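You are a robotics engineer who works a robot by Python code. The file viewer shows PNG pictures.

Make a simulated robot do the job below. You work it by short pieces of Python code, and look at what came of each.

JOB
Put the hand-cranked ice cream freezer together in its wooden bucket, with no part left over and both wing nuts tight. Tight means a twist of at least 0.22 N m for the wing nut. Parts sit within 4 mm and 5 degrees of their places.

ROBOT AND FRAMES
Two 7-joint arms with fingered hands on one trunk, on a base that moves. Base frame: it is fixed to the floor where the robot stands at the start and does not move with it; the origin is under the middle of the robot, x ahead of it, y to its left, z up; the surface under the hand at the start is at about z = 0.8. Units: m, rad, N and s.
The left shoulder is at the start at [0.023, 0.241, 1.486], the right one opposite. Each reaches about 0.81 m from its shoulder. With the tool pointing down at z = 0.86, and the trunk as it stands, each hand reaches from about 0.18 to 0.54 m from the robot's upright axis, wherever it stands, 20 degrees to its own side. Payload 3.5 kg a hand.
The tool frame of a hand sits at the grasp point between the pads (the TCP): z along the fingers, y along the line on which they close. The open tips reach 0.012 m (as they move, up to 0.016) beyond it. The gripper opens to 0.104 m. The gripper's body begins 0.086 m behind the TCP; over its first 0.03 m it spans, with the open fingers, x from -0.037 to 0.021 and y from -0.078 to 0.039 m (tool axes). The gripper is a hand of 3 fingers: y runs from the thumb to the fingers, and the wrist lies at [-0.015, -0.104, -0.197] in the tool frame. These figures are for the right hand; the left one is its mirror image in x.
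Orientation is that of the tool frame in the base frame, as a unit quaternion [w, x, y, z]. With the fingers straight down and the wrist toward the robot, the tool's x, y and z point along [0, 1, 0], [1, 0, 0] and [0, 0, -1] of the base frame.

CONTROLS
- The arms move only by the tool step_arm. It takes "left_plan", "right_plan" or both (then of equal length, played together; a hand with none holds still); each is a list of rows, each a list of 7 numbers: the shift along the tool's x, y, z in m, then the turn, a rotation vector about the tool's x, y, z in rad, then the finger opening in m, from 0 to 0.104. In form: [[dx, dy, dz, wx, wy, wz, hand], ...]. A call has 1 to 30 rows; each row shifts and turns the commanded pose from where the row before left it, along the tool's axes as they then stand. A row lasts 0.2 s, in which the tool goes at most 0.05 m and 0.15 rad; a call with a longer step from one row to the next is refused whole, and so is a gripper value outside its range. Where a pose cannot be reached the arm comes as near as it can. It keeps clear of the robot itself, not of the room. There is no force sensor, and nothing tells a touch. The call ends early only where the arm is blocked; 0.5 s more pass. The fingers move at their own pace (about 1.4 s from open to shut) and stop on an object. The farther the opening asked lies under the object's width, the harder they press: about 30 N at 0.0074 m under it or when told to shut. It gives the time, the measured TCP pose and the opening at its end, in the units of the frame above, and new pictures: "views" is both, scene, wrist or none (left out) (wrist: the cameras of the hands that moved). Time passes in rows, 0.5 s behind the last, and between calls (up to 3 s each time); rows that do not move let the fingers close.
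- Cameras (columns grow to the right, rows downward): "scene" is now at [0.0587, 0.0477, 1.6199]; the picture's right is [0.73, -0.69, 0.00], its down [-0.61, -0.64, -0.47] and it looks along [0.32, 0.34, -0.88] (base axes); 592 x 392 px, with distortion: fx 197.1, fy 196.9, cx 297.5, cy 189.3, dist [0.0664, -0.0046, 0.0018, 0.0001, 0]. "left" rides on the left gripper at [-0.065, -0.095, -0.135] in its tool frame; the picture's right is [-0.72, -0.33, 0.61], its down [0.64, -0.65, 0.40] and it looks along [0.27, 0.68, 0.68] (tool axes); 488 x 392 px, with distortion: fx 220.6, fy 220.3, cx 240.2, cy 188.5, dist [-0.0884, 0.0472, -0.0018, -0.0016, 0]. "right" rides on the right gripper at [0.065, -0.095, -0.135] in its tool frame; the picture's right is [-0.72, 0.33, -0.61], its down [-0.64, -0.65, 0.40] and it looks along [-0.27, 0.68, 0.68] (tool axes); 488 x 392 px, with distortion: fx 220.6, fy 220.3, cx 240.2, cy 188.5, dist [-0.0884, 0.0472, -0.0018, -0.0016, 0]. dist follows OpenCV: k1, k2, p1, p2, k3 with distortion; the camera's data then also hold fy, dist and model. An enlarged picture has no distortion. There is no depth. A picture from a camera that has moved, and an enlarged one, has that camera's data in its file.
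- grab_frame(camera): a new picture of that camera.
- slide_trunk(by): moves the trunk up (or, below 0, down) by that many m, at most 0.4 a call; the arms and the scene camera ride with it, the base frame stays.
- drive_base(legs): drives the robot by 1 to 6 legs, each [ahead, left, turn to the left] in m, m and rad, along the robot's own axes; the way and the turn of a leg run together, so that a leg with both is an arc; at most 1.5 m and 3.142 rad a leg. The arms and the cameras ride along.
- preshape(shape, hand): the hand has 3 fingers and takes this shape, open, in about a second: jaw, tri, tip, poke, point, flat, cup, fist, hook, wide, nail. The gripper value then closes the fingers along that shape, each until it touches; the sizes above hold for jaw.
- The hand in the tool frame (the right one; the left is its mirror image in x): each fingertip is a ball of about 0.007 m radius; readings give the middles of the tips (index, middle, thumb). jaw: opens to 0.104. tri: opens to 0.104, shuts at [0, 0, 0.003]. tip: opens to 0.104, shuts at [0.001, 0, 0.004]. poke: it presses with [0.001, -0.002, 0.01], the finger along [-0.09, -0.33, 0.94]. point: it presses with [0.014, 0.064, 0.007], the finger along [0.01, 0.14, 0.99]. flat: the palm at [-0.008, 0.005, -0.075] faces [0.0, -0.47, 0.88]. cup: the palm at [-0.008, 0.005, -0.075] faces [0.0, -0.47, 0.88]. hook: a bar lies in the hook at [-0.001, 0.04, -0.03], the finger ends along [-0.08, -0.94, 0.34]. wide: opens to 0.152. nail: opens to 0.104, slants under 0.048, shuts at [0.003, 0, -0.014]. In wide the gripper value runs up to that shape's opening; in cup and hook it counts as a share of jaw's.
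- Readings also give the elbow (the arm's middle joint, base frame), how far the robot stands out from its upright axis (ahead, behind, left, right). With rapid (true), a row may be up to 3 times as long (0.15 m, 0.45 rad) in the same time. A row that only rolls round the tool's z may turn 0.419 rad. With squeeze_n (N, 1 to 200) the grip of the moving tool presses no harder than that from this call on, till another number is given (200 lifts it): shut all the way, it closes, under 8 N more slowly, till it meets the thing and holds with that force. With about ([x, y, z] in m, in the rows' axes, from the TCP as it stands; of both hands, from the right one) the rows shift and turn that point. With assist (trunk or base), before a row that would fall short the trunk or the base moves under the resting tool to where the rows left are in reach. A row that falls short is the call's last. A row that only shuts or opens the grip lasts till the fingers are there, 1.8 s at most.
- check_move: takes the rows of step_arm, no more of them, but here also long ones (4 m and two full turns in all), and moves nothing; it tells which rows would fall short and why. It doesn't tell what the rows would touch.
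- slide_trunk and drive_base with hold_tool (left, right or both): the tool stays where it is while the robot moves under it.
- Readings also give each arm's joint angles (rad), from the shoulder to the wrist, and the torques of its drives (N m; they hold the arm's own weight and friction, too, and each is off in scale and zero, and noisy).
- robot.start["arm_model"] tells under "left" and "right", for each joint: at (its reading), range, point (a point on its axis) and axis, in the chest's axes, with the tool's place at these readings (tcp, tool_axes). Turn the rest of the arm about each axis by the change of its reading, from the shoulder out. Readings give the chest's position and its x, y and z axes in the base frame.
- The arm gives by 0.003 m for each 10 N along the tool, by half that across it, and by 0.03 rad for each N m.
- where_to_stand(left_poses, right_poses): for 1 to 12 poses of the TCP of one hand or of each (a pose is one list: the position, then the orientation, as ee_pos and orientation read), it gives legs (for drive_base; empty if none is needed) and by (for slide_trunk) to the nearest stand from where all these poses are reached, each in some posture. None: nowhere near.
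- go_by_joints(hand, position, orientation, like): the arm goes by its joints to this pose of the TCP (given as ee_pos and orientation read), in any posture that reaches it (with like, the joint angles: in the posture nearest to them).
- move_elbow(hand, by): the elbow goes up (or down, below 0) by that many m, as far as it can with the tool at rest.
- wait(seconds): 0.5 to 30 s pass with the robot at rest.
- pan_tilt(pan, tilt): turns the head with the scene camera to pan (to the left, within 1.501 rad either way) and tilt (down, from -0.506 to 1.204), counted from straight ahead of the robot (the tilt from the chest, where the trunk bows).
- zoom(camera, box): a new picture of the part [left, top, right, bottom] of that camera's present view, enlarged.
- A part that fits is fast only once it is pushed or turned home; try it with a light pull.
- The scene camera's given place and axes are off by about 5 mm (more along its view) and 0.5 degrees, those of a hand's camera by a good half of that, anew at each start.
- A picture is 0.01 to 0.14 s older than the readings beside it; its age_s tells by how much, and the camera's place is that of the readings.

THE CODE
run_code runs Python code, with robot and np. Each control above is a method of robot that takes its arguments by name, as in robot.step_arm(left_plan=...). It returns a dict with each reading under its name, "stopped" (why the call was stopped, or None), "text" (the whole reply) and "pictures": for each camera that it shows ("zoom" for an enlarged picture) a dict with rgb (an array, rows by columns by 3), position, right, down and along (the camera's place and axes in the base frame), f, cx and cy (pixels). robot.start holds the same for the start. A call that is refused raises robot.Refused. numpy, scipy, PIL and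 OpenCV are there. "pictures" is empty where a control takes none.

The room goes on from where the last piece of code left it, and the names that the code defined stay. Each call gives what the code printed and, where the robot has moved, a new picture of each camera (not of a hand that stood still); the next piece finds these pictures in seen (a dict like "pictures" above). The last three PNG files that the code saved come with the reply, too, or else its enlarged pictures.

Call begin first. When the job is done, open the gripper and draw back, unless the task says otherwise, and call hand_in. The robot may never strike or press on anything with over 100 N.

Request:
begin()

```text
The code runs in /workdir/runs/start0.
t: 0.0
left_ee_pos: [0.2397, 0.3313, 1.1026]
left_orientation: [0.0, 0.707, 0.707, 0.0]
left_finger_gap: 0.1036
left_shape: jaw
left_fingertips: [[-0.0066, 0.0586, 0.003], [0.0104, 0.0593, 0.0038], [-0.0001, -0.0593, 0.0017]]
left_joint angles: [-0.768, 0.496, 0.314, 2.484, 0.431, -1.096, 0.239]
left_joint torques: [-1.48, 3.72, 2.79, 3.81, -0.11, 0.64, -0.02]
left_elbow: [-0.1416, 0.3904, 1.2807]
right_ee_pos: [0.4714, 0.0771, 1.2844]
right_orientation: [0.0, 0.706, 0.708, 0.0]
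right_finger_gap: 0.1035
right_shape: jaw
right_fingertips: [[0.0062, 0.0581, 0.0031], [-0.0107, 0.0592, 0.0033], [0.0006, -0.0584, 0.0018]]
right_joint angles: [1.26, -0.047, -1.225, 1.527, 0.562, -1.765, 1.283]
right_joint torques: [13.33, 0.15, 4.8, 2.47, -0.77, 0.15, -0.08]
right_elbow: [0.3097, -0.1963, 1.3995]
trunk travel left (down, up): [-0.58, 0.174]
robot x, y, heading: [-0.0002, -0.0019, -0.0]
stands out: [0.548, 0.24, 0.461, 0.298]
chest position: [0.0032, -0.0006, 1.4861]
chest axes: [[1.0, 0.0, -0.0076], [0.0, 1.0, 0.0], [0.0076, 0.0, 1.0]]
head pan, tilt: [0.813, 1.086]
at 0 s; pictures: scene, right, left
```

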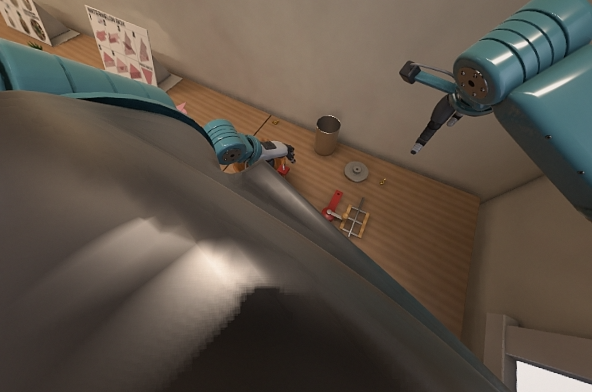

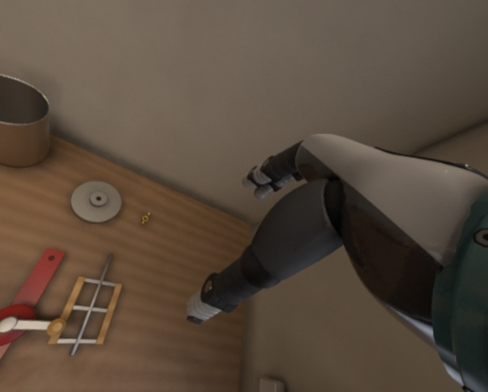

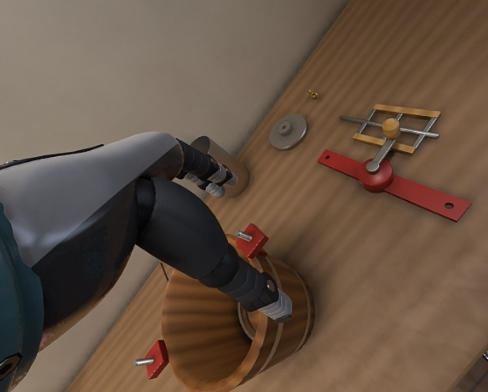

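```python
import json
s=robot.start
for k,v in s.items():
    if k=='pictures':
        for c,p in v.items(): print(c,{kk:(vv if kk!='rgb' else vv.shape) for kk,vv in p.items()})
    elif k!='text': print(k,v)
r=robot.zoom(camera='scene',box=[240,90,420,250])
print(r['text'])
r=robot.zoom(camera='left',box=[244,60,488,256])
r=robot.zoom(camera='left',box=[110,190,360,392])
```

```text
stopped None
t 0.0
left_ee_pos [0.2397, 0.3313, 1.1026]
left_orientation [0.0, 0.707, 0.707, 0.0]
left_finger_gap 0.1036
left_shape jaw
left_fingertips [[-0.0066, 0.0586, 0.003], [0.0104, 0.0593, 0.0038], [-0.0001, -0.0593, 0.0017]]
left_joint angles [-0.768, 0.496, 0.314, 2.484, 0.431, -1.096, 0.239]
left_joint torques [-1.48, 3.72, 2.79, 3.81, -0.11, 0.64, -0.02]
left_elbow [-0.1416, 0.3904, 1.2807]
right_ee_pos [0.4714, 0.0771, 1.2844]
right_orientation [0.0, 0.706, 0.708, 0.0]
right_finger_gap 0.1035
right_shape jaw
right_fingertips [[0.0062, 0.0581, 0.0031], [-0.0107, 0.0592, 0.0033], [0.0006, -0.0584, 0.0018]]
right_joint angles [1.26, -0.047, -1.225, 1.527, 0.562, -1.765, 1.283]
right_joint torques [13.33, 0.15, 4.8, 2.47, -0.77, 0.15, -0.08]
right_elbow [0.3097, -0.1963, 1.3995]
trunk travel left (down, up) [-0.58, 0.174]
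robot x, y, heading [-0.0002, -0.0019, -0.0]
stands out [0.548, 0.24, 0.461, 0.298]
chest position [0.0032, -0.0006, 1.4861]
chest axes [[1.0, 0.0, -0.0076], [0.0, 1.0, 0.0], [0.0076, 0.0, 1.0]]
head pan, tilt [0.813, 1.086]
scene {'position': array([0.0587, 0.0477, 1.6199]), 'right': array([ 0.727 , -0.6867,  0.    ]), 'down': array([-0.6075, -0.6431, -0.4663]), 'along': array([ 0.3202,  0.339 , -0.8846]), 'f': 197.1, 'cx': 297.5, 'cy': 189.3, 'fy': 196.9, 'dist': array([ 0.0664, -0.0046,  0.0018,  0.0001,  0.    ]), 'model': 'radial', 'age_s': 0.07, 'rgb': (392, 592, 3)}
right {'position': array([0.3758, 0.1413, 1.4186]), 'right': array([ 0.3256, -0.7185,  0.6146]), 'down': array([-0.6517, -0.6415, -0.4048]), 'along': array([ 0.6851, -0.2687, -0.6771]), 'f': 220.6, 'cx': 240.2, 'cy': 188.5, 'fy': 220.3, 'dist': array([-0.0884,  0.0472, -0.0018, -0.0016,  0.    ]), 'model': 'radial', 'age_s': 0.089, 'rgb': (392, 488, 3)}
left {'position': array([0.1435, 0.2684, 1.238 ]), 'right': array([-0.3269, -0.7181, -0.6145]), 'down': array([-0.6529,  0.6416, -0.4025]), 'along': array([ 0.6833,  0.2697, -0.6786]), 'f': 220.6, 'cx': 240.2, 'cy': 188.5, 'fy': 220.3, 'dist': array([-0.0884,  0.0472, -0.0018, -0.0016,  0.    ]), 'model': 'radial', 'age_s': 0.081, 'rgb': (392, 488, 3)}
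arm_model {'left': {'at': [-0.76812, 0.49532, 0.31346, 2.4843, 0.43179, -1.09519, 0.23911], 'range': [[-1.15192, 2.96706], [-0.40143, 2.56563], [-2.56563, 2.56563], [0.03491, 2.51327], [-2.86234, 2.86234], [-2.00713, 2.00713], [-3.00197, 3.00197]], 'point': [[0.02, 0.1735, 0.0], [0.02, 0.2405, 0.0], [-0.0353, 0.2835, -0.0573], [-0.1418, 0.3917, -0.2068], [-0.0487, 0.3874, -0.2162], [0.1338, 0.3476, -0.1856], [0.1672, 0.3476, -0.2293]], 'axis': [[0.0, -1.0, 0.0], [0.7192, 0.0, -0.6948], [0.6113, -0.4753, 0.6328], [-0.0924, -0.837, -0.5394], [-0.9641, 0.2105, -0.1615], [-0.188, -0.9716, -0.1439], [-0.6079, 0.0, 0.794]], 'slides': [False, False, False, False, False, False, False], 'tcp': [0.2397, 0.3325, -0.382], 'tool_axes': [[0.0, 1.0, 0.0], [1.0, 0.0, 0.0076], [0.0076, 0.0, -1.0]]}, 'right': {'at': [1.25995, -0.04643, -1.22522, 1.52734, 0.56252, -1.76523, 1.28334], 'range': [[-1.15192, 2.96706], [-0.40143, 2.56563], [-2.56563, 2.56563], [0.03491, 2.51327], [-2.86234, 2.86234], [-2.00713, 2.00713], [-3.00197, 3.00197]], 'point': [[0.02, -0.1735, 0.0], [0.02, -0.2405, 0.0], [0.106, -0.2363, -0.0276], [0.3086, -0.1995, -0.0825], [0.345, -0.1155, -0.063], [0.3646, 0.0626, -0.002], [0.398, 0.0626, -0.0457]], 'axis': [[0.0, -1.0, 0.0], [-0.3059, 0.0, -0.9521], [0.951, 0.0464, -0.3056], [0.3028, -0.3383, 0.891], [0.1033, 0.941, 0.3223], [0.7614, -0.2833, 0.5831], [0.608, -0.0002, -0.7939]], 'slides': [False, False, False, False, False, False, False], 'tcp': [0.4706, 0.0777, -0.1984], 'tool_axes': [[-0.0001, 1.0, -0.0003], [1.0, 0.0002, 0.0078], [0.0078, -0.0003, -1.0]]}}
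2.48 times; it has an f, cx and cy of its own
at 0 s; pictures: 002_zoom.png, 003_zoom.png, 004_zoom.png
```

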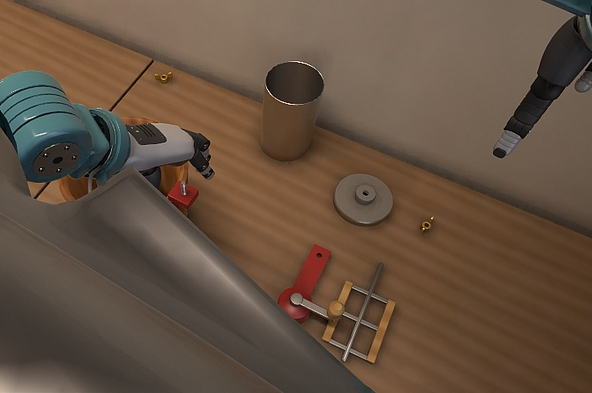

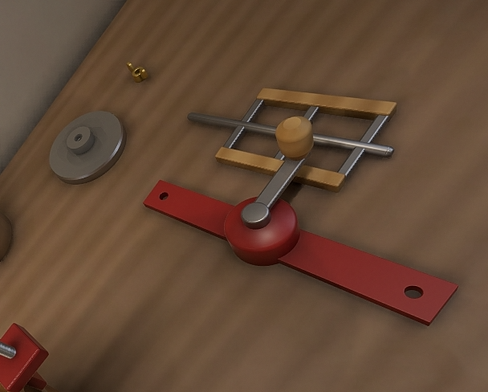

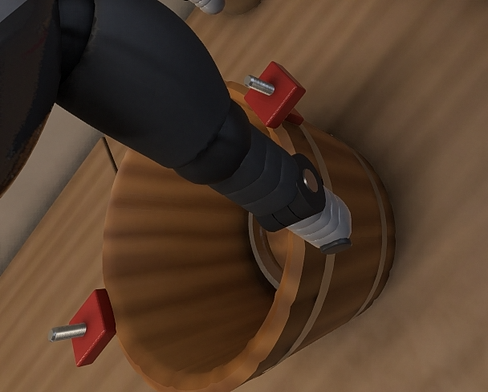

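```python
import cv2
from PIL import Image, ImageDraw
from scipy.spatial.transform import Rotation as Rot, Slerp
np.set_printoptions(precision=4,suppress=True)
def q2R(q): return Rot.from_quat([q[1],q[2],q[3],q[0]]).as_matrix()
def R2q(R):
    q=Rot.from_matrix(R).as_quat(); return [q[3],q[0],q[1],q[2]]
def unit(v):
    v=np.array(v,float); return v/np.linalg.norm(v)
def ray(p,u,v):
    f=p['f']; fy=p.get('fy',f)
    if p.get('dist') is not None and np.any(np.array(p['dist'])!=0):
        K=np.array([[f,0,p['cx']],[0,fy,p['cy']],[0,0,1]])
        x,y=cv2.undistortPointsIter(np.array([[[u,v]]],float),K,np.array(p['dist'],float),None,None,(cv2.TERM_CRITERIA_COUNT|cv2.TERM_CRITERIA_EPS,50,1e-9))[0,0]
    else: x,y=(u-p['cx'])/f,(v-p['cy'])/fy
    d=np.array(p['right'])*x+np.array(p['down'])*y+np.array(p['along'])
    return np.array(p['position'],float),unit(d)
def onz(p,u,v,z):
    o,d=ray(p,u,v); return o+d*(z-o[2])/d[2]
def proj(p,X):
    X=np.atleast_2d(np.array(X,float))-np.array(p['position'])
    c=np.stack([X@np.array(p['right']),X@np.array(p['down']),X@np.array(p['along'])],1)
    f=p['f']; fy=p.get('fy',f)
    K=np.array([[f,0,p['cx']],[0,fy,p['cy']],[0,0,1]])
    d=np.array(p['dist'],float) if p.get('dist') is not None else np.zeros(5)
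    return cv2.projectPoints(c,np.zeros(3),np.zeros(3),K,d)[0][:,0,:]
def tri(obs):
    A=np.zeros((3,3));b=np.zeros(3); rs=[]
    for p,u,v in obs:
        o,d=ray(p,u,v); M=np.eye(3)-np.outer(d,d); A+=M;b+=M@o; rs.append((o,M))
    X=np.linalg.solve(A,b)
    return X,[float(np.round(np.linalg.norm(M@(X-o)),4)) for o,M in rs]
P={}
def Z(cam,box,name=None):
    r=robot.zoom(camera=cam,box=[int(round(b)) for b in box]); p=list(r['pictures'].values())[0]
    if name: P[name]=p
    return p
def save(p,fn,scale=1):
    im=Image.fromarray(np.array(p['rgb'] if isinstance(p,dict) else p).astype(np.uint8))
    if scale!=1: im=im.resize((int(im.width*scale),int(im.height*scale)),Image.LANCZOS)
    im.save(fn)
r=robot.pan_tilt(pan=0.25,tilt=1.0)
print(r['text'])
P['s0']=r['pictures']['scene']
```

```text
t: 1.4
left_ee_pos: [0.2397, 0.3313, 1.1026]
left_orientation: [0.0, 0.707, 0.707, 0.0]
left_finger_gap: 0.1036
left_shape: jaw
left_fingertips: [[-0.0066, 0.0586, 0.003], [0.0104, 0.0593, 0.0038], [-0.0001, -0.0593, 0.0017]]
left_joint angles: [-0.768, 0.496, 0.314, 2.484, 0.431, -1.096, 0.239]
left_joint torques: [-1.38, 3.74, 2.83, 3.85, -0.08, 0.62, -0.04]
left_elbow: [-0.1416, 0.3904, 1.2807]
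right_ee_pos: [0.4714, 0.0771, 1.2844]
right_orientation: [0.0, 0.706, 0.708, 0.0]
right_finger_gap: 0.1035
right_shape: jaw
right_fingertips: [[0.0062, 0.0581, 0.0031], [-0.0107, 0.0592, 0.0033], [0.0006, -0.0584, 0.0018]]
right_joint angles: [1.26, -0.047, -1.225, 1.527, 0.562, -1.765, 1.283]
right_joint torques: [13.37, -0.25, 5.14, 2.64, -0.8, 0.12, -0.04]
right_elbow: [0.3097, -0.1963, 1.3995]
trunk travel left (down, up): [-0.58, 0.174]
robot x, y, heading: [-0.0002, -0.0019, -0.0]
stands out: [0.548, 0.24, 0.461, 0.298]
chest position: [0.0032, -0.0006, 1.4861]
chest axes: [[1.0, 0.0, -0.0076], [0.0, 1.0, 0.0], [0.0076, 0.0, 1.0]]
head pan, tilt: [0.248, 1.0]
at 1 s; pictures: scene
```

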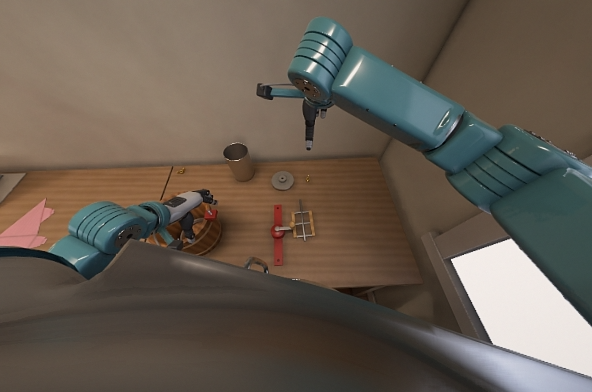

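```python
p=P['s0']
for n,(u,v) in dict(can=(242,174),lid=(283,181),nutR=(308,178),nutL=(181,171),frameA=(278,207),frameB=(279,263),dashA=(301,200),dashB=(304,242),bucket=(190,235),tabFR=(422,283),tabBR=(378,157),tabBL=(0,172),tabF=(300,288)).items():
    print(n,onz(p,u,v,0.8))
a=Z('scene',[215,130,335,210],'z1');b=Z('scene',[235,190,355,290],'z2');c=Z('scene',[130,150,250,280],'z3')
```

```text
can [0.6171 0.4516 0.8   ]
lid [0.6269 0.2323 0.8   ]
nutR [0.6769 0.1125 0.8   ]
nutL [0.5578 0.7603 0.8   ]
frameA [0.4779 0.2125 0.8   ]
frameB [0.2403 0.1336 0.8   ]
dashA [0.5411 0.1166 0.8   ]
dashB [0.3463 0.0562 0.8   ]
bucket [0.2605 0.5342 0.8   ]
tabFR [ 0.3105 -0.4005  0.8   ]
tabBR [ 0.9099 -0.2284  0.8   ]
tabBL [0.347  1.5416 0.8   ]
tabF [0.176  0.0317 0.8   ]
at 1 s; pictures: 007_zoom.png, 008_zoom.png, 009_zoom.png
```

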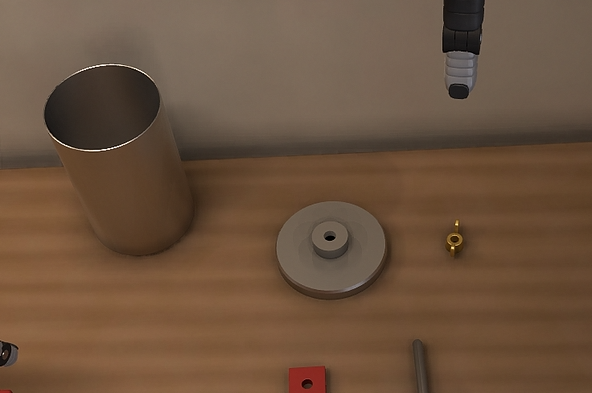

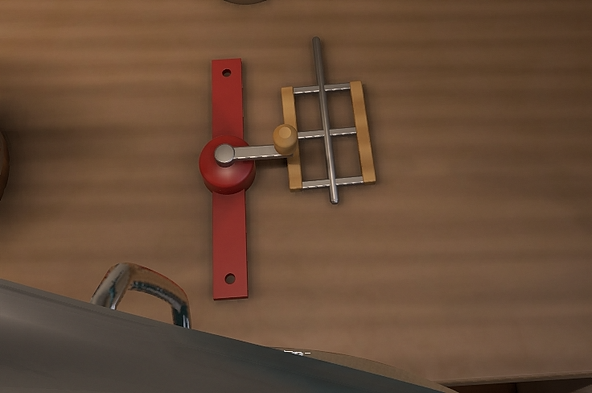

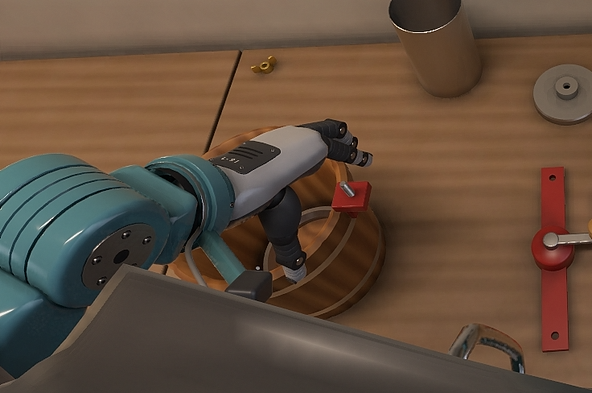

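```python
r=robot.pan_tilt(pan=-0.5,tilt=1.2); P['s1']=r['pictures']['scene']; save(P['s1'],'a.png',1.5)
r=robot.pan_tilt(pan=1.2,tilt=0.7); P['s2']=r['pictures']['scene']; save(P['s2'],'b.png',1.5)
r=robot.pan_tilt(pan=0.3,tilt=1.1); P['s3']=r['pictures']['scene']
a=Z('left',[368,272,488,392]); save(a,'c.png')
```

```text
at 7 s; pictures: scene, a.png, b.png, c.png
```

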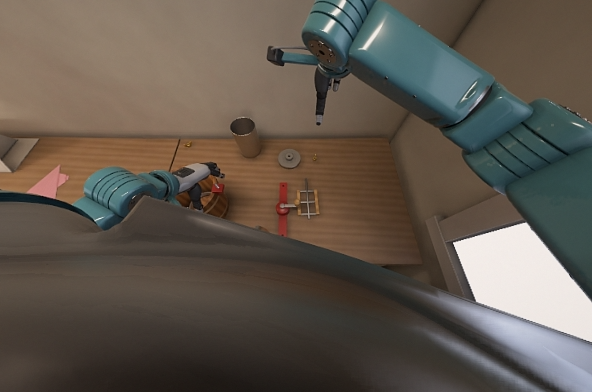

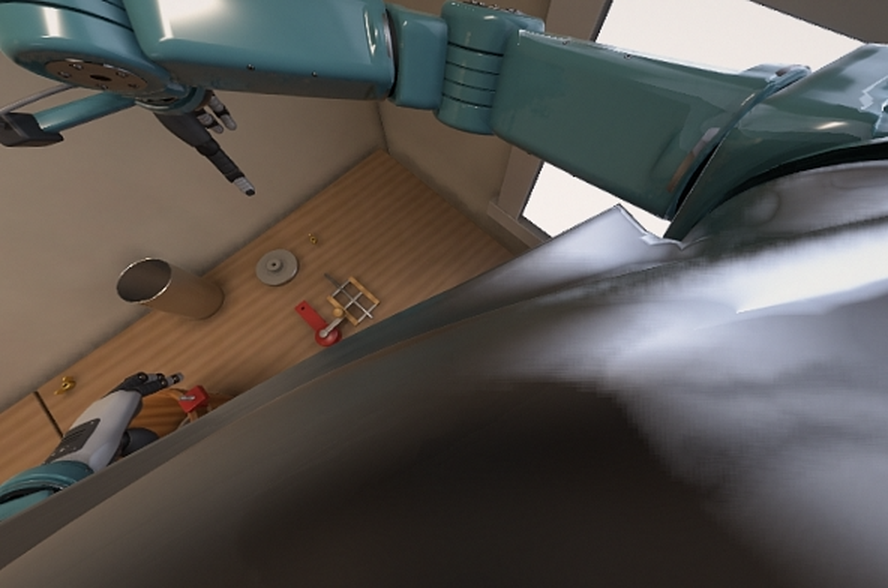

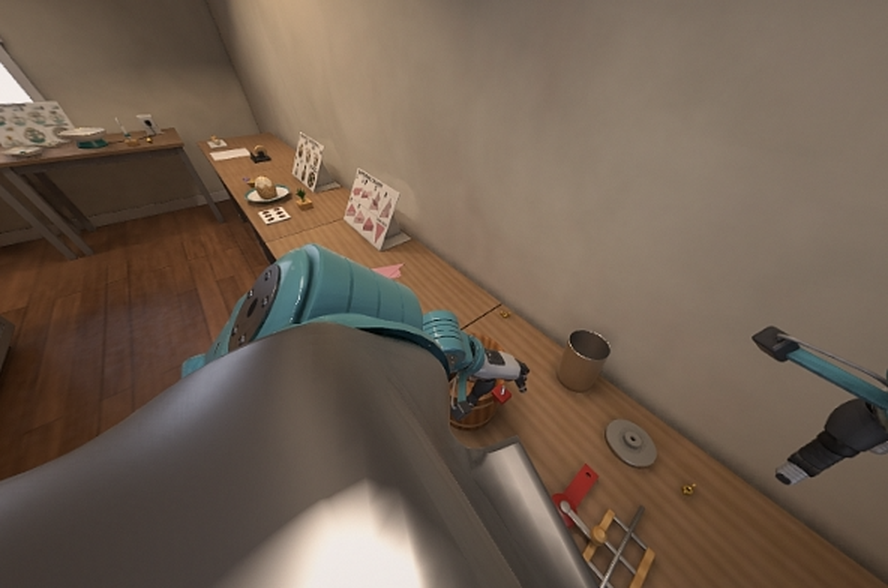

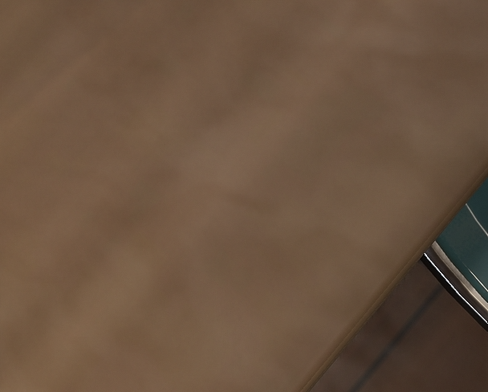

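```python
r=robot.pan_tilt(pan=0.35,tilt=0.85); P['s4']=r['pictures']['scene']; print({k:v for k,v in P['s4'].items() if k!='rgb'})
a=Z('left',[250,70,480,250],'l1')
b=Z('right',[0,160,200,392],'r1')
c=Z('scene',[270,190,390,320],'s5')
```

```text
{'position': array([0.0892, 0.0276, 1.6372]), 'right': array([ 0.3432, -0.9393,  0.    ]), 'down': array([-0.7059, -0.2579, -0.6597]), 'along': array([ 0.6197,  0.2264, -0.7515]), 'f': 197.1, 'cx': 297.5, 'cy': 189.3, 'fy': 196.9, 'dist': array([ 0.0664, -0.0046,  0.0018,  0.0001,  0.    ]), 'model': 'radial', 'age_s': 0.096}
at 8 s; pictures: scene, 016_zoom.png, 017_zoom.png, 018_zoom.png
```

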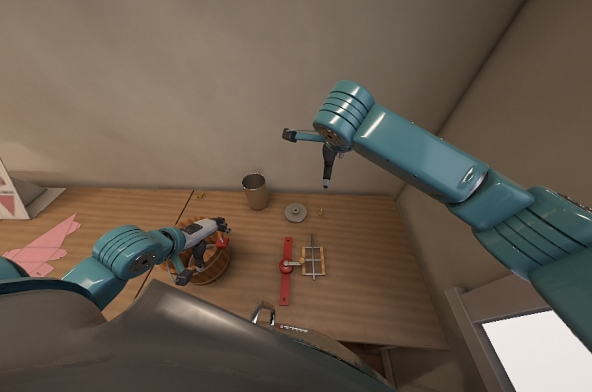

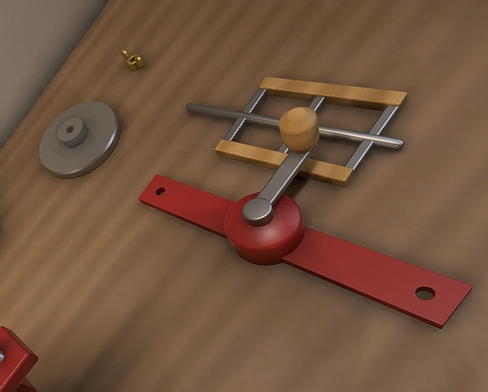

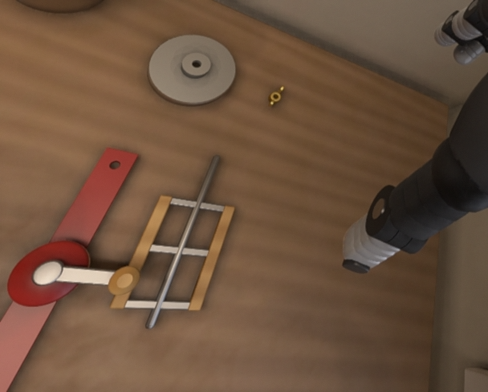

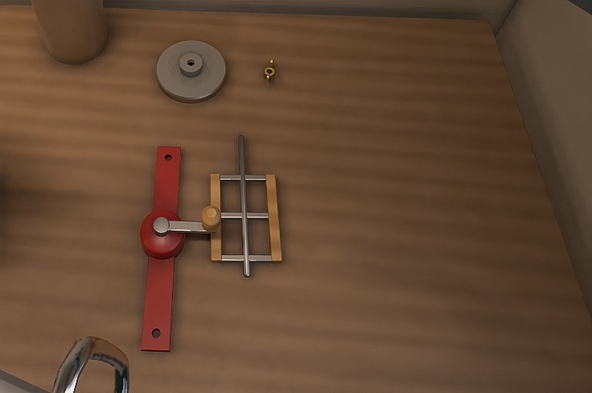

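```python
l,rr,s=P['l1'],P['r1'],P['s5']
F=dict(holeFar=[(l,160.5,190.5),(rr,115,165),(s,168.5,157.5)],
holeNear=[(l,425.5,293),(s,156,333.5)],
lidhole=[(l,69.5,129),(rr,196.5,63.5),(s,190.5,62.5)],
nut=[(l,134,60),(rr,275.5,96.5),(s,269.5,71.5)],
dashFar=[(l,187,106),(rr,217,157),(s,240.5,136)],
dashNear=[(l,402,144),(rr,149,327),(s,247,276)],
hub=[(l,257,208.5),(rr,47,272),(s,161,225.5)],
knob=[(l,297,118),(rr,123,279),(s,211,213)],
)
th=0.305
U=np.array([np.cos(th),np.sin(th),0]);V=np.array([-np.sin(th),np.cos(th),0]);EZ=np.array([0,0,1.])
for k,o in F.items():
    X,e=tri(o); print(k,X,e,'uv',np.round([X@U,X@V],4))
```

```text
holeFar [0.4594 0.2109 0.8146] [0.0029, 0.0034, 0.0049] uv [0.5015 0.0632]
holeNear [0.2463 0.1389 0.7979] [0.0017, 0.0017] uv [0.2766 0.0585]
lidhole [0.6135 0.2341 0.8351] [0.0025, 0.004, 0.0052] uv [0.6555 0.039 ]
nut [0.6549 0.1136 0.8117] [0.0019, 0.0049, 0.0061] uv [ 0.6588 -0.0883]
dashFar [0.5294 0.1234 0.8117] [0.0032, 0.0044, 0.0053] uv [ 0.5421 -0.0412]
dashNear [0.3439 0.0563 0.8084] [0.0021, 0.0035, 0.0048] uv [ 0.3449 -0.0496]
hub [0.3509 0.1759 0.8559] [0.002, 0.0028, 0.0042] uv [0.3875 0.0624]
knob [0.3713 0.1165 0.8954] [0.0021, 0.0035, 0.0054] uv [ 0.3891 -0.0004]
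at 8 s; pictures: none, as the robot has not moved
```

```python
S={}
def upd(r):
    for k,v in r.items():
        if k not in('pictures',): S[k]=v
    if r.get('stopped'): print('STOPPED:',r['stopped'])
    return r
upd(robot.wait(seconds=0.5))
def pose(h): return np.array(S[h+'_ee_pos'],float), q2R(S[h+'_orientation'])
G={'left':0.104,'right':0.104}
def rows_between(p0,R0,p1,R1,g,step=0.03,astep=0.12,nmin=1):
    d=p1-p0; rv=Rot.from_matrix(R0.T@R1).as_rotvec()
    n=max(nmin,int(np.ceil(np.linalg.norm(d)/step-1e-9)),int(np.ceil(np.linalg.norm(rv)/astep-1e-9)))
    rows=[];R=R0.copy()
    for i in range(n):
        rows.append(list(R.T@d/n)+list(rv/n)+[g]); R=R@Rot.from_rotvec(rv/n).as_matrix()
    return [[float(x) for x in r] for r in rows]
def play(h,rows,views='none',**kw):
    r=None
    for i in range(0,len(rows),30):
        r=upd(robot.step_arm(**{h+'_plan':rows[i:i+30]},views=views,**kw))
        if r.get('stopped'): break
    return r
def err(h,p,R):
    p0,R0=pose(h); return p0-p, Rot.from_matrix(R0@R.T).as_rotvec()
def goto(h,p=None,R=None,g=None,step=0.03,astep=0.12,nmin=1,verbose=True,**kw):
    p0,R0=pose(h)
    p=p0 if p is None else np.array(p,float); R=R0 if R is None else R
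    if g is not None: G[h]=g
    r=play(h,rows_between(p0,R0,p,R,G[h],step,astep,nmin),**kw)
    e,a=err(h,p,R)
    if verbose: print(h,'at',pose(h)[0],'err mm',np.round(e*1000,1),'rot',np.round(a,3),'gap',S[h+'_finger_gap'])
    return r
def chk(h,p,R):
    p0,R0=pose(h)
    d=np.array(p)-p0; rv=Rot.from_matrix(R0.T@R).as_rotvec()
    rows=rows_between(p0,R0,np.array(p,float),R,G[h],0.1,0.3)
    r=robot.check_move(**{h+'_plan':rows}); return r
def Rdown(yaw):
    # tool y (thumb->fingers) points along heading yaw; z down
    y=np.array([np.cos(yaw),np.sin(yaw),0]); z=np.array([0,0,-1.]); return np.stack([np.cross(y,z),y,z],1)
def rot(axis,a): return Rot.from_rotvec(unit(axis)*a).as_matrix()
def W(u,v,z): return U*u+V*v+EZ*z
def uv(X): X=np.array(X); return np.array([X@U,X@V,X[2]])
r=chk('left',[0.24,0.40,1.2],Rdown(0.3)); print(r)
print(robot.grab_frame(camera='left').keys())
```

```text
{'stopped': None, 'text': 'left hand would fall short: row 1, 2 (row 1: joint 4 at its end (1 is at the shoulder); short by 0.044 m and 0.105 rad; the last pose is in reach with the trunk moved by 0.1 m; with assist the robot looks for a place from which the rows are in reach)\nleft fingertips at the last pose, as now bent (base frame): [[0.297, 0.413, 1.197], [0.293, 0.429, 1.196], [0.183, 0.384, 1.198]]', 'left hand would fall short': 'row 1, 2 (row 1: joint 4 at its end (1 is at the shoulder); short by 0.044 m and 0.105 rad; the last pose is in reach with the trunk moved by 0.1 m; with assist the robot looks for a place from which the rows are in reach)', 'left fingertips at the last pose, as now bent (base frame)': [[0.297, 0.413, 1.197], [0.293, 0.429, 1.196], [0.183, 0.384, 1.198]], 'pictures': {}}
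dict_keys(['stopped', 'text', 'taken', 'pictures'])
at 8 s; pictures: scene
```

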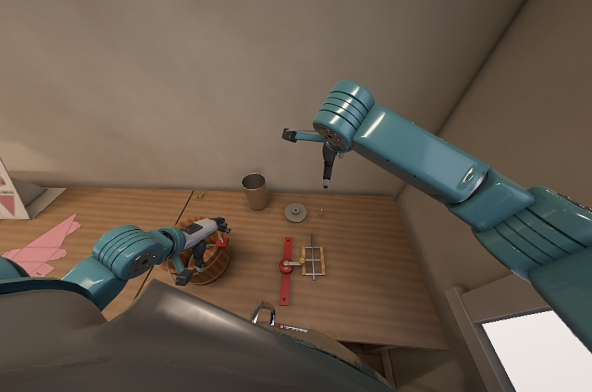

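```python
from scipy.optimize import least_squares
AM=robot.start['arm_model']
def chest():
    return np.array(S['chest position'],float), np.array(S['chest axes'],float).T
def fk_c(h,q,full=False):
    m=AM[h]; R=np.eye(3); t=np.zeros(3); pts=[]
    for i in range(7):
        a=unit(m['axis'][i]); pt=np.array(m['point'][i])
        pts.append(R@pt+t)
        Ri=Rot.from_rotvec(a*(q[i]-m['at'][i])).as_matrix()
        t=t+R@(pt-Ri@pt); R=R@Ri
    p=R@np.array(m['tcp'])+t; Rt=R@np.array(m['tool_axes']).T
    return (p,Rt,pts) if full else (p,Rt)
def fk(h,q,ch=None):
    c,Rc=ch or chest(); p,R,pts=fk_c(h,q,True); return c+Rc@p,Rc@R,[c+Rc@x for x in pts]
def ik(h,p,R,q0=None,ch=None,margin=0.05,w=0.003):
    m=AM[h]; lo=np.array(m['range'])[:,0]+margin; hi=np.array(m['range'])[:,1]-margin
    q0=np.clip(np.array(S[h+'_joint angles'] if q0 is None else q0,float),lo+1e-4,hi-1e-4)
    ch=ch or chest()
    def f(q):
        pp,RR,_=fk(h,q,ch); return np.r_[pp-p,0.2*Rot.from_matrix(RR@R.T).as_rotvec(),w*(q-q0)]
    s=least_squares(f,q0,bounds=(lo,hi),max_nfev=60)
    e=f(s.x); return s.x,np.linalg.norm(e[:3]),np.linalg.norm(e[3:6])/0.2
for h in('left','right'):
    p,R,pts=fk(h,S[h+'_joint angles']); print(p,pose(h)[0],pts[3],pts[5],pts[6])
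def pl(p,R): return [float(x) for x in list(p)+R2q(R)]
for name,lp in dict(nutL=[pl(W(0.755,0.555,0.805),Rdown(th))],can=[pl(W(0.72,0.24,0.93),Rdown(th))],bucket=[pl(W(0.42,0.43,1.0),Rdown(th))]).items():
    print(name,robot.where_to_stand(left_poses=lp)['text'])
print(robot.where_to_stand(right_poses=[pl(W(0.66,-0.09,0.805),Rdown(th))])['text'])
```

```text
[0.24   0.3325 1.1023] [0.2397 0.3313 1.1026] [-0.1401  0.3913  1.2804] [0.1357 0.3472 1.2995] [0.1687 0.3473 1.2556]
[0.4723 0.0773 1.2843] [0.4714 0.0771 1.2845] [ 0.3112 -0.1999  1.4013] [0.3677 0.0622 1.4814] [0.4008 0.0622 1.4375]
nutL legs: [[0.0, 0.3, 0.0]]
by: -0.3
can legs: []
by: -0.4
bucket legs: []
by: 0.0
legs: [[0.0, 0.0, 0.524]]
by: -0.4
at 8 s; pictures: scene
```

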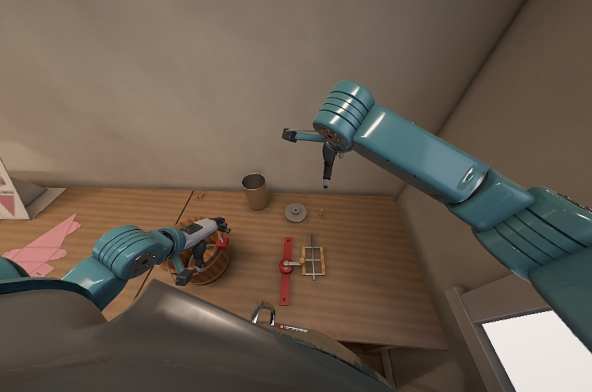

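```python
for yaw in (1.5,2.0,2.4):
    print(yaw,ik('right',np.array([0.45,-0.1,1.18]),Rdown(yaw)))
print(chk('right',[0.45,-0.1,1.18],Rdown(2.2))['text'])
```

```text
1.5 (array([ 0.825 ,  0.4928, -0.7824,  1.5804,  1.3384, -1.3993, -0.7558]), np.float64(7.378721163955106e-05), np.float64(0.0007889152451758801))
2.0 (array([ 0.9085,  0.3218, -0.7258,  1.2864,  1.4117, -1.7099, -1.2959]), np.float64(9.439554829842227e-05), np.float64(0.0008097047371835429))
2.4 (array([ 1.0186,  0.2035, -0.7822,  1.0439,  1.4101, -1.9051, -1.6935]), np.float64(0.0001438989219451655), np.float64(0.0009692701456764936))
every row is in reach
right fingertips at the last pose, as now bent (base frame): [[0.411, -0.056, 1.176], [0.424, -0.045, 1.175], [0.485, -0.147, 1.177]]
at 8 s; pictures: scene
```

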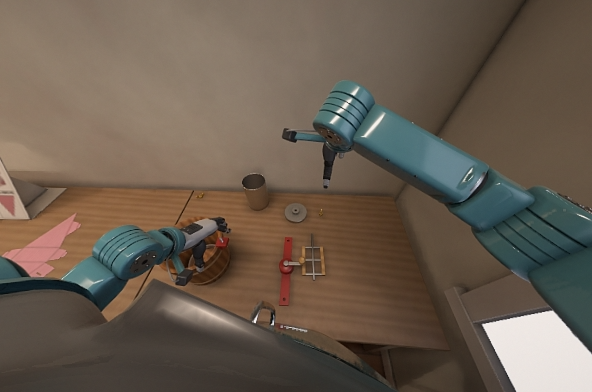

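```python
CAL=[]
def snap(h,name=None):
    r=robot.grab_frame(camera=h); p=r['pictures'][h]
    if h!='scene':
        p['tp'],p['tR']=pose(h)
    p['cam']=h; p['base']=S['robot x, y, heading']
    if name: P[name]=p
    CAL.append(p); return p
snap('right','R0'); snap('left','L0')
goto('right',[0.45,-0.05,1.2],Rdown(1.1)); a=snap('right','R1'); save(a,'a.png',1.5)
goto('right',[0.45,-0.1,1.18],Rdown(2.2)); a=snap('right','R2'); save(a,'b.png',1.5)
print(S['text'])
```

```text
right at [ 0.4489 -0.0495  1.1997] err mm [-1.1  0.5 -0.3] rot [ 0.001 -0.006  0.003] gap 0.1035
right at [ 0.45   -0.0998  1.1795] err mm [ 0.   0.2 -0.5] rot [0.    0.006 0.001] gap 0.1035
t: 13.0
left_ee_pos: [0.2398, 0.3315, 1.1025]
left_orientation: [0.0, 0.707, 0.707, 0.0]
left_finger_gap: 0.1036
left_shape: jaw
left_fingertips: [[-0.0066, 0.0586, 0.003], [0.0104, 0.0593, 0.0038], [-0.0001, -0.0593, 0.0017]]
left_joint angles: [-0.768, 0.496, 0.312, 2.484, 0.431, -1.096, 0.239]
left_joint torques: [-1.47, 3.36, 2.78, 3.78, -0.04, 0.66, -0.03]
left_elbow: [-0.1416, 0.3904, 1.2807]
right_ee_pos: [0.45, -0.0998, 1.1795]
right_orientation: [-0.003, -0.31, 0.951, 0.001]
right_finger_gap: 0.1035
right_shape: jaw
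right_fingertips: [[0.0062, 0.0581, 0.0031], [-0.0107, 0.0592, 0.0033], [0.0006, -0.0584, 0.0018]]
right_joint angles: [1.178, 0.394, -1.213, 1.148, 1.805, -1.557, -1.513]
right_joint torques: [15.12, 1.47, 4.72, 2.51, 0.3, -0.26, -0.06]
right_elbow: [0.2926, -0.3296, 1.384]
right joints allow a turn about the tool's z of: [4.014, -1.571]
trunk travel left (down, up): [-0.58, 0.174]
robot x, y, heading: [-0.0002, -0.0019, -0.0]
stands out: [0.584, 0.24, 0.461, 0.407]
chest position: [0.0033, -0.0004, 1.4861]
chest axes: [[1.0, 0.0, -0.0077], [0.0, 1.0, -0.0002], [0.0077, 0.0002, 1.0]]
head pan, tilt: [0.351, 0.85]
at 13 s; pictures: scene, right, a.png, b.png
```

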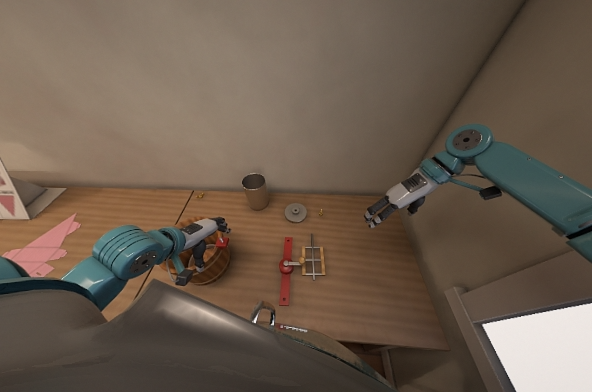

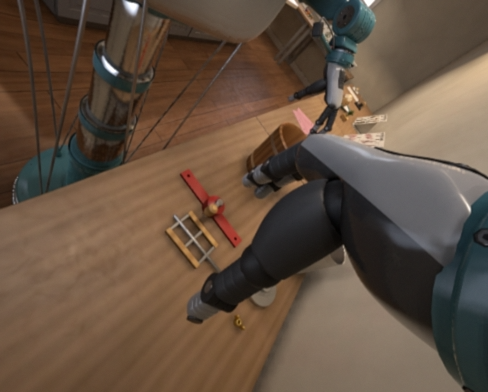

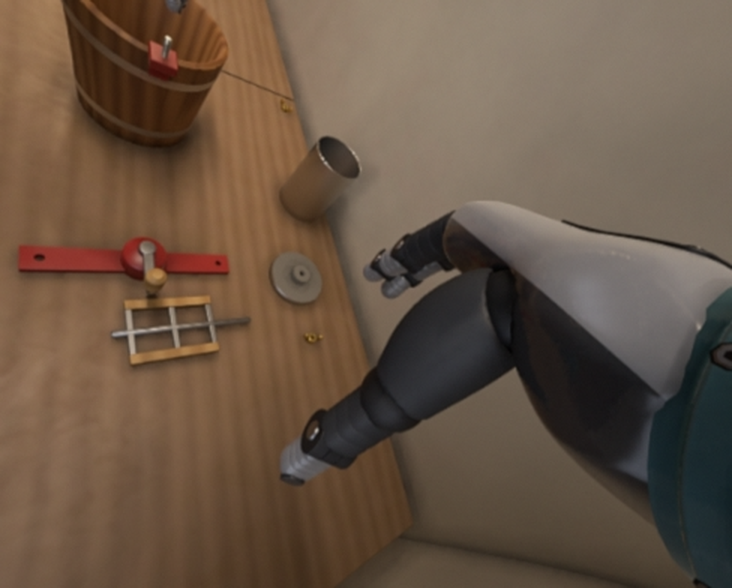

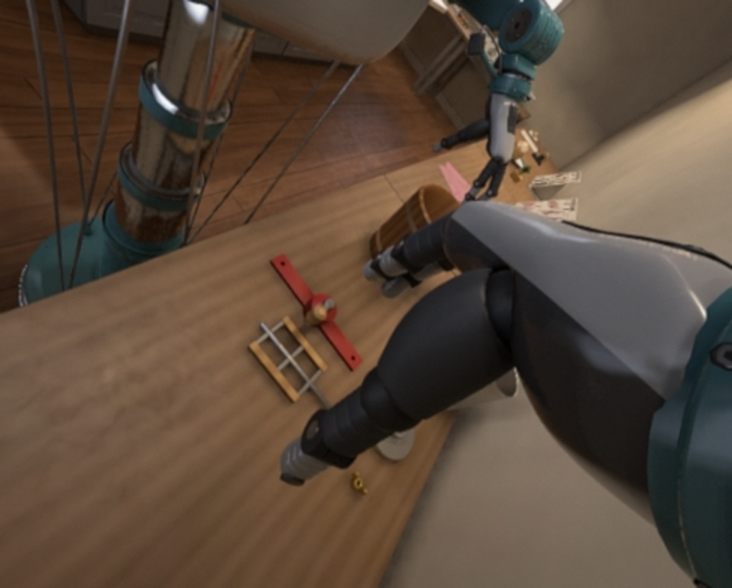

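```python
goto('right',[0.42,-0.12,1.18],Rdown(0.3))
r=upd(robot.drive_base(legs=[[0,0,0.305],[0,0.12,0]]))
print(S['robot x, y, heading'],pose('left')[0],pose('right')[0])
r=upd(robot.pan_tilt(pan=0.0,tilt=0.85))
a=snap('left','L1'); save(a,'a.png',1.5)
```

```text
STOPPED: stopped in row 7 (right hand): the arm was blocked; the commanded pose is now the measured one
right at [ 0.4412 -0.1051  1.1792] err mm [21.2 14.9 -0.8] rot [0.008 0.007 1.351] gap 0.1035
[-0.0361, 0.1117, 0.306] [0.0919 0.5026 1.1012] [0.4166 0.1464 1.1801]
at 19 s; pictures: scene, right, left, a.png
```

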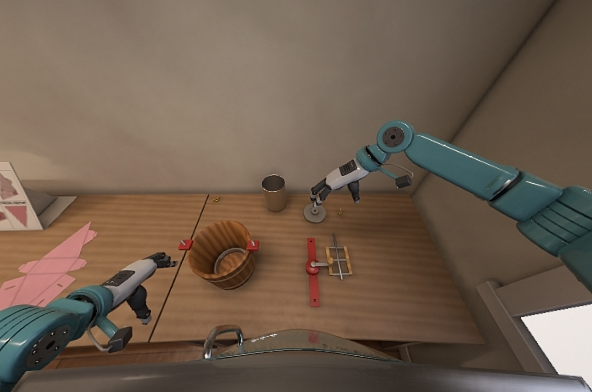

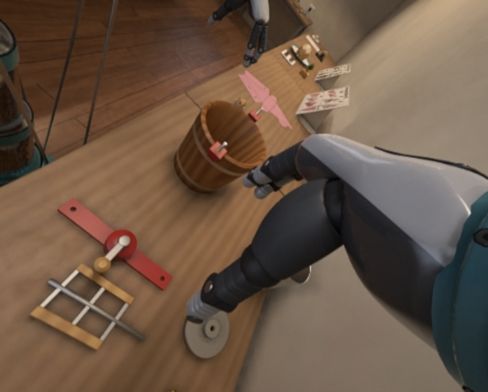

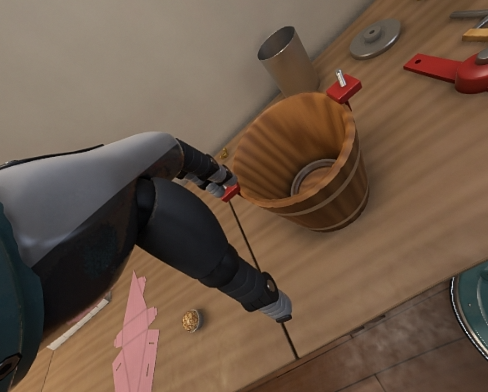

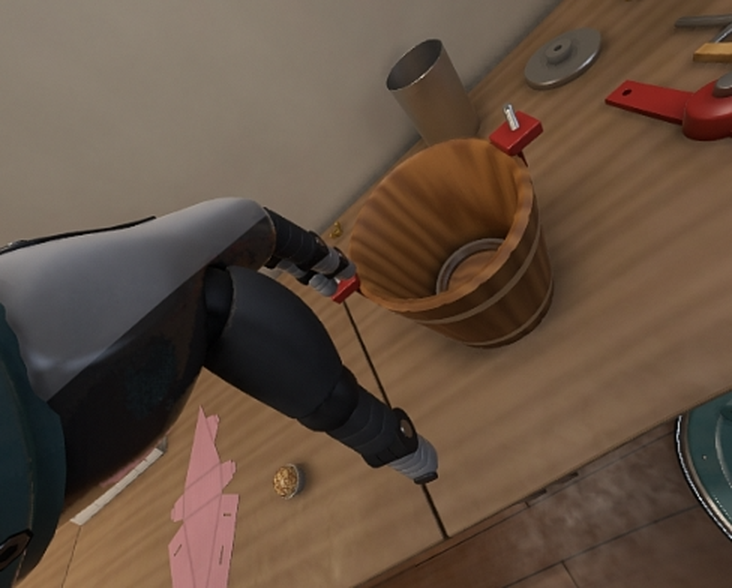

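```python
print(S['text'])
a=Z('scene',[300,100,460,220],'t')
print(chk('right',pose('right')[0],Rdown(0.305+0.3))['text'])
```

```text
t: 18.5
left_ee_pos: [0.0937, 0.5026, 1.1023]
left_orientation: [0.0, 0.591, 0.806, 0.0]
left_finger_gap: 0.1036
left_shape: jaw
left_fingertips: [[-0.0066, 0.0586, 0.003], [0.0104, 0.0593, 0.0038], [-0.0001, -0.0593, 0.0017]]
left_joint angles: [-0.768, 0.496, 0.314, 2.484, 0.431, -1.096, 0.239]
left_joint torques: [-1.44, 3.76, 2.73, 3.75, -0.11, 0.62, -0.02]
left_elbow: [-0.2845, 0.4416, 1.2788]
right_ee_pos: [0.4162, 0.1466, 1.18]
right_orientation: [-0.003, -0.192, 0.981, 0.0]
right_finger_gap: 0.1035
right_shape: jaw
right_fingertips: [[0.0062, 0.0581, 0.0031], [-0.0107, 0.0592, 0.0033], [0.0006, -0.0584, 0.0018]]
right_joint angles: [1.068, 0.614, -1.164, 1.532, 1.656, -1.222, -0.906]
right_joint torques: [12.9, 2.48, 5.62, 2.69, 0.25, 0.2, -0.09]
right_elbow: [0.3271, -0.1837, 1.3667]
trunk travel left (down, up): [-0.58, 0.174]
robot x, y, heading: [-0.0362, 0.112, 0.306]
stands out: [0.518, 0.24, 0.461, 0.468]
chest position: [-0.0331, 0.115, 1.486]
chest axes: [[0.9538, 0.3002, -0.0076], [-0.3002, 0.9539, 0.0001], [0.0073, 0.0022, 1.0]]
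head pan, tilt: [0.002, 0.85]
every row is in reach
right fingertips at the last pose, as now bent (base frame): [[0.461, 0.184, 1.177], [0.472, 0.17, 1.176], [0.368, 0.112, 1.178]]
at 19 s; pictures: scene, 043_zoom.png
```

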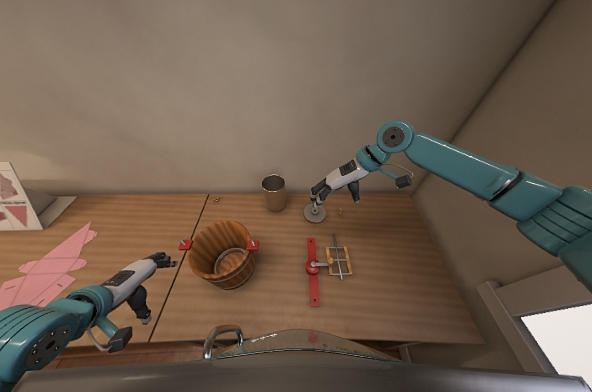

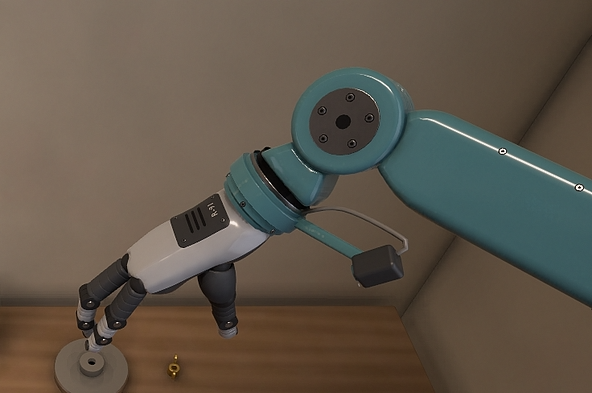

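```python
class Stop(Exception): pass
def upd(r,raise_=True):
    for k,v in r.items():
        if k not in('pictures',): S[k]=v
    if r.get('stopped'):
        print('STOPPED:',r['stopped'])
        if raise_: raise Stop(r['stopped'])
    return r
p=snap('scene','s6')
for n,(u,v) in dict(gapF=(148.5,341),gapB=(208.5,194.5),cornerFR=(479,345),cornerBR=(411,194),nutL=(216,199)).items(): print(n,uv(onz(p,u,v,0.8)))
a=Z('scene',[170,205,280,300],'s6b')
b=Z('left',[210,55,390,240],'L1b')
c=Z('right',[165,90,285,200],'R3b')
```

```text
gapF [0.1737 0.6031 0.8   ]
gapB [0.7911 0.6057 0.8   ]
cornerFR [ 0.17   -0.4598  0.8   ]
cornerBR [ 0.7967 -0.4959  0.8   ]
nutL [0.7596 0.557  0.8   ]
at 19 s; pictures: 047_zoom.png, 048_zoom.png, 049_zoom.png
```

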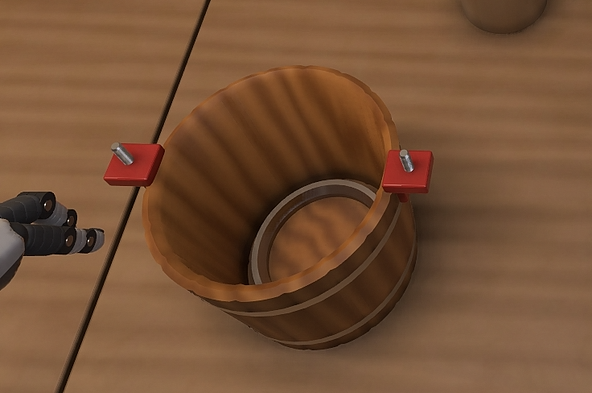

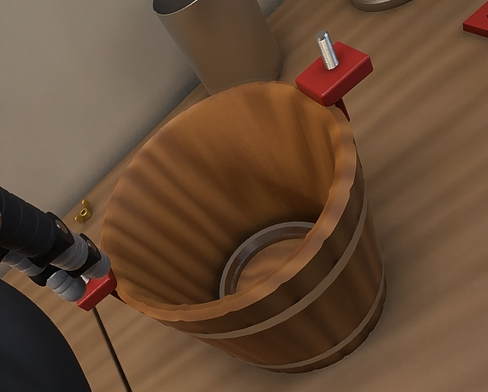

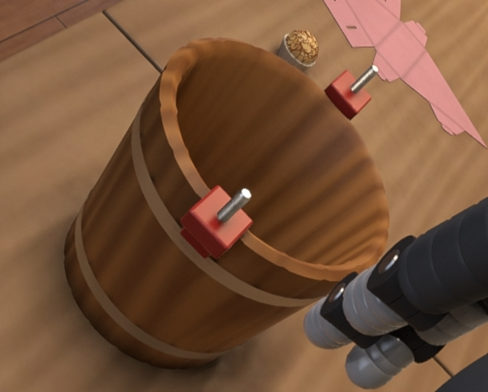

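```python
s,l,rr=P['s6b'],P['L1b'],P['R3b']
F=dict(studRtop=[(s,404,152),(l,322.5,35),(rr,246,192)],studRbase=[(s,408.5,169),(l,332,65),(rr,223,217)],
studLtop=[(s,115,146),(rr,374.5,68)],studLbase=[(s,129,161.5),(rr,354,89)])
for k,o in F.items():
    X,e=tri(o); print(k,uv(X),e)
for z in (0.81,0.82,0.83):
    print(z,[uv(onz(s,u,v,z)) for u,v in [(249,262),(330,180),(283,198)]])
```

```text
studRtop [0.3954 0.2697 1.0327] [0.0023, 0.0011, 0.002]
studRbase [0.3957 0.2704 1.0065] [0.0008, 0.0013, 0.0012]
studLtop [0.4012 0.4987 1.0312] [0.0021, 0.0021]
studLbase [0.4012 0.4985 1.0057] [0.0014, 0.0014]
0.81 [array([0.3921, 0.4594, 0.81  ]), array([0.4777, 0.3976, 0.81  ]), array([0.4579, 0.4422, 0.81  ])]
0.82 [array([0.3885, 0.4553, 0.82  ]), array([0.4731, 0.3942, 0.82  ]), array([0.4535, 0.4383, 0.82  ])]
0.83 [array([0.3849, 0.4512, 0.83  ]), array([0.4684, 0.3909, 0.83  ]), array([0.4491, 0.4344, 0.83  ])]
at 19 s; pictures: none, as the robot has not moved
```

```python
r=upd(robot.drive_base(legs=[[0,0.15,0]]))
x,y,hd=S['robot x, y, heading']; print(uv([x,y,0]),hd)
goto('right',W(0.42,0.02,1.15),Rdown(th+0.5))
a=snap('right','R4')
goto('left',W(0.30,0.56,1.13),Rdown(th-0.3))
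a=snap('left','L2')
print(S['text'])
```

```text
[0.     0.2658 0.    ] 0.304
right at [0.3934 0.1482 1.151 ] err mm [-1.2  3.   1. ] rot [ 0.003  0.001 -0.001] gap 0.1035
left at [0.1172 0.6233 1.1319] err mm [-0.8 -0.9  1.9] rot [-0.001  0.001 -0.004] gap 0.1036
t: 24.3
left_ee_pos: [0.1172, 0.6233, 1.1319]
left_orientation: [0.0, 0.707, 0.708, -0.001]
left_finger_gap: 0.1036
left_shape: jaw
left_fingertips: [[-0.0066, 0.0586, 0.003], [0.0104, 0.0593, 0.0038], [-0.0001, -0.0593, 0.0017]]
left_joint angles: [-0.442, 0.717, 0.138, 2.423, 0.641, -1.218, 0.162]
left_joint torques: [1.4, 5.04, 3.74, 3.16, 0.03, 0.71, -0.07]
left_elbow: [-0.261, 0.6624, 1.2717]
right_ee_pos: [0.3935, 0.1484, 1.1511]
right_orientation: [-0.001, 0.374, 0.927, 0.002]
right_finger_gap: 0.1035
right_shape: jaw
right_fingertips: [[0.0062, 0.0581, 0.0031], [-0.0107, 0.0592, 0.0033], [0.0006, -0.0584, 0.0018]]
right_joint angles: [0.737, 1.126, -1.056, 2.061, 0.88, -0.897, 0.464]
right_joint torques: [8.36, 6.71, 5.45, 2.26, -0.29, 0.53, -0.06]
right_elbow: [0.1979, -0.1823, 1.3811]
left joints allow a turn about the tool's z of: [4.014, -1.571]
trunk travel left (down, up): [-0.58, 0.174]
robot x, y, heading: [-0.0799, 0.2537, 0.304]
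stands out: [0.496, 0.24, 0.517, 0.574]
chest position: [-0.0773, 0.2562, 1.4862]
chest axes: [[0.9538, 0.3003, -0.0076], [-0.3003, 0.9538, 0.0], [0.0072, 0.0023, 1.0]]
head pan, tilt: [0.002, 0.85]
at 24 s; pictures: scene, right, left
```

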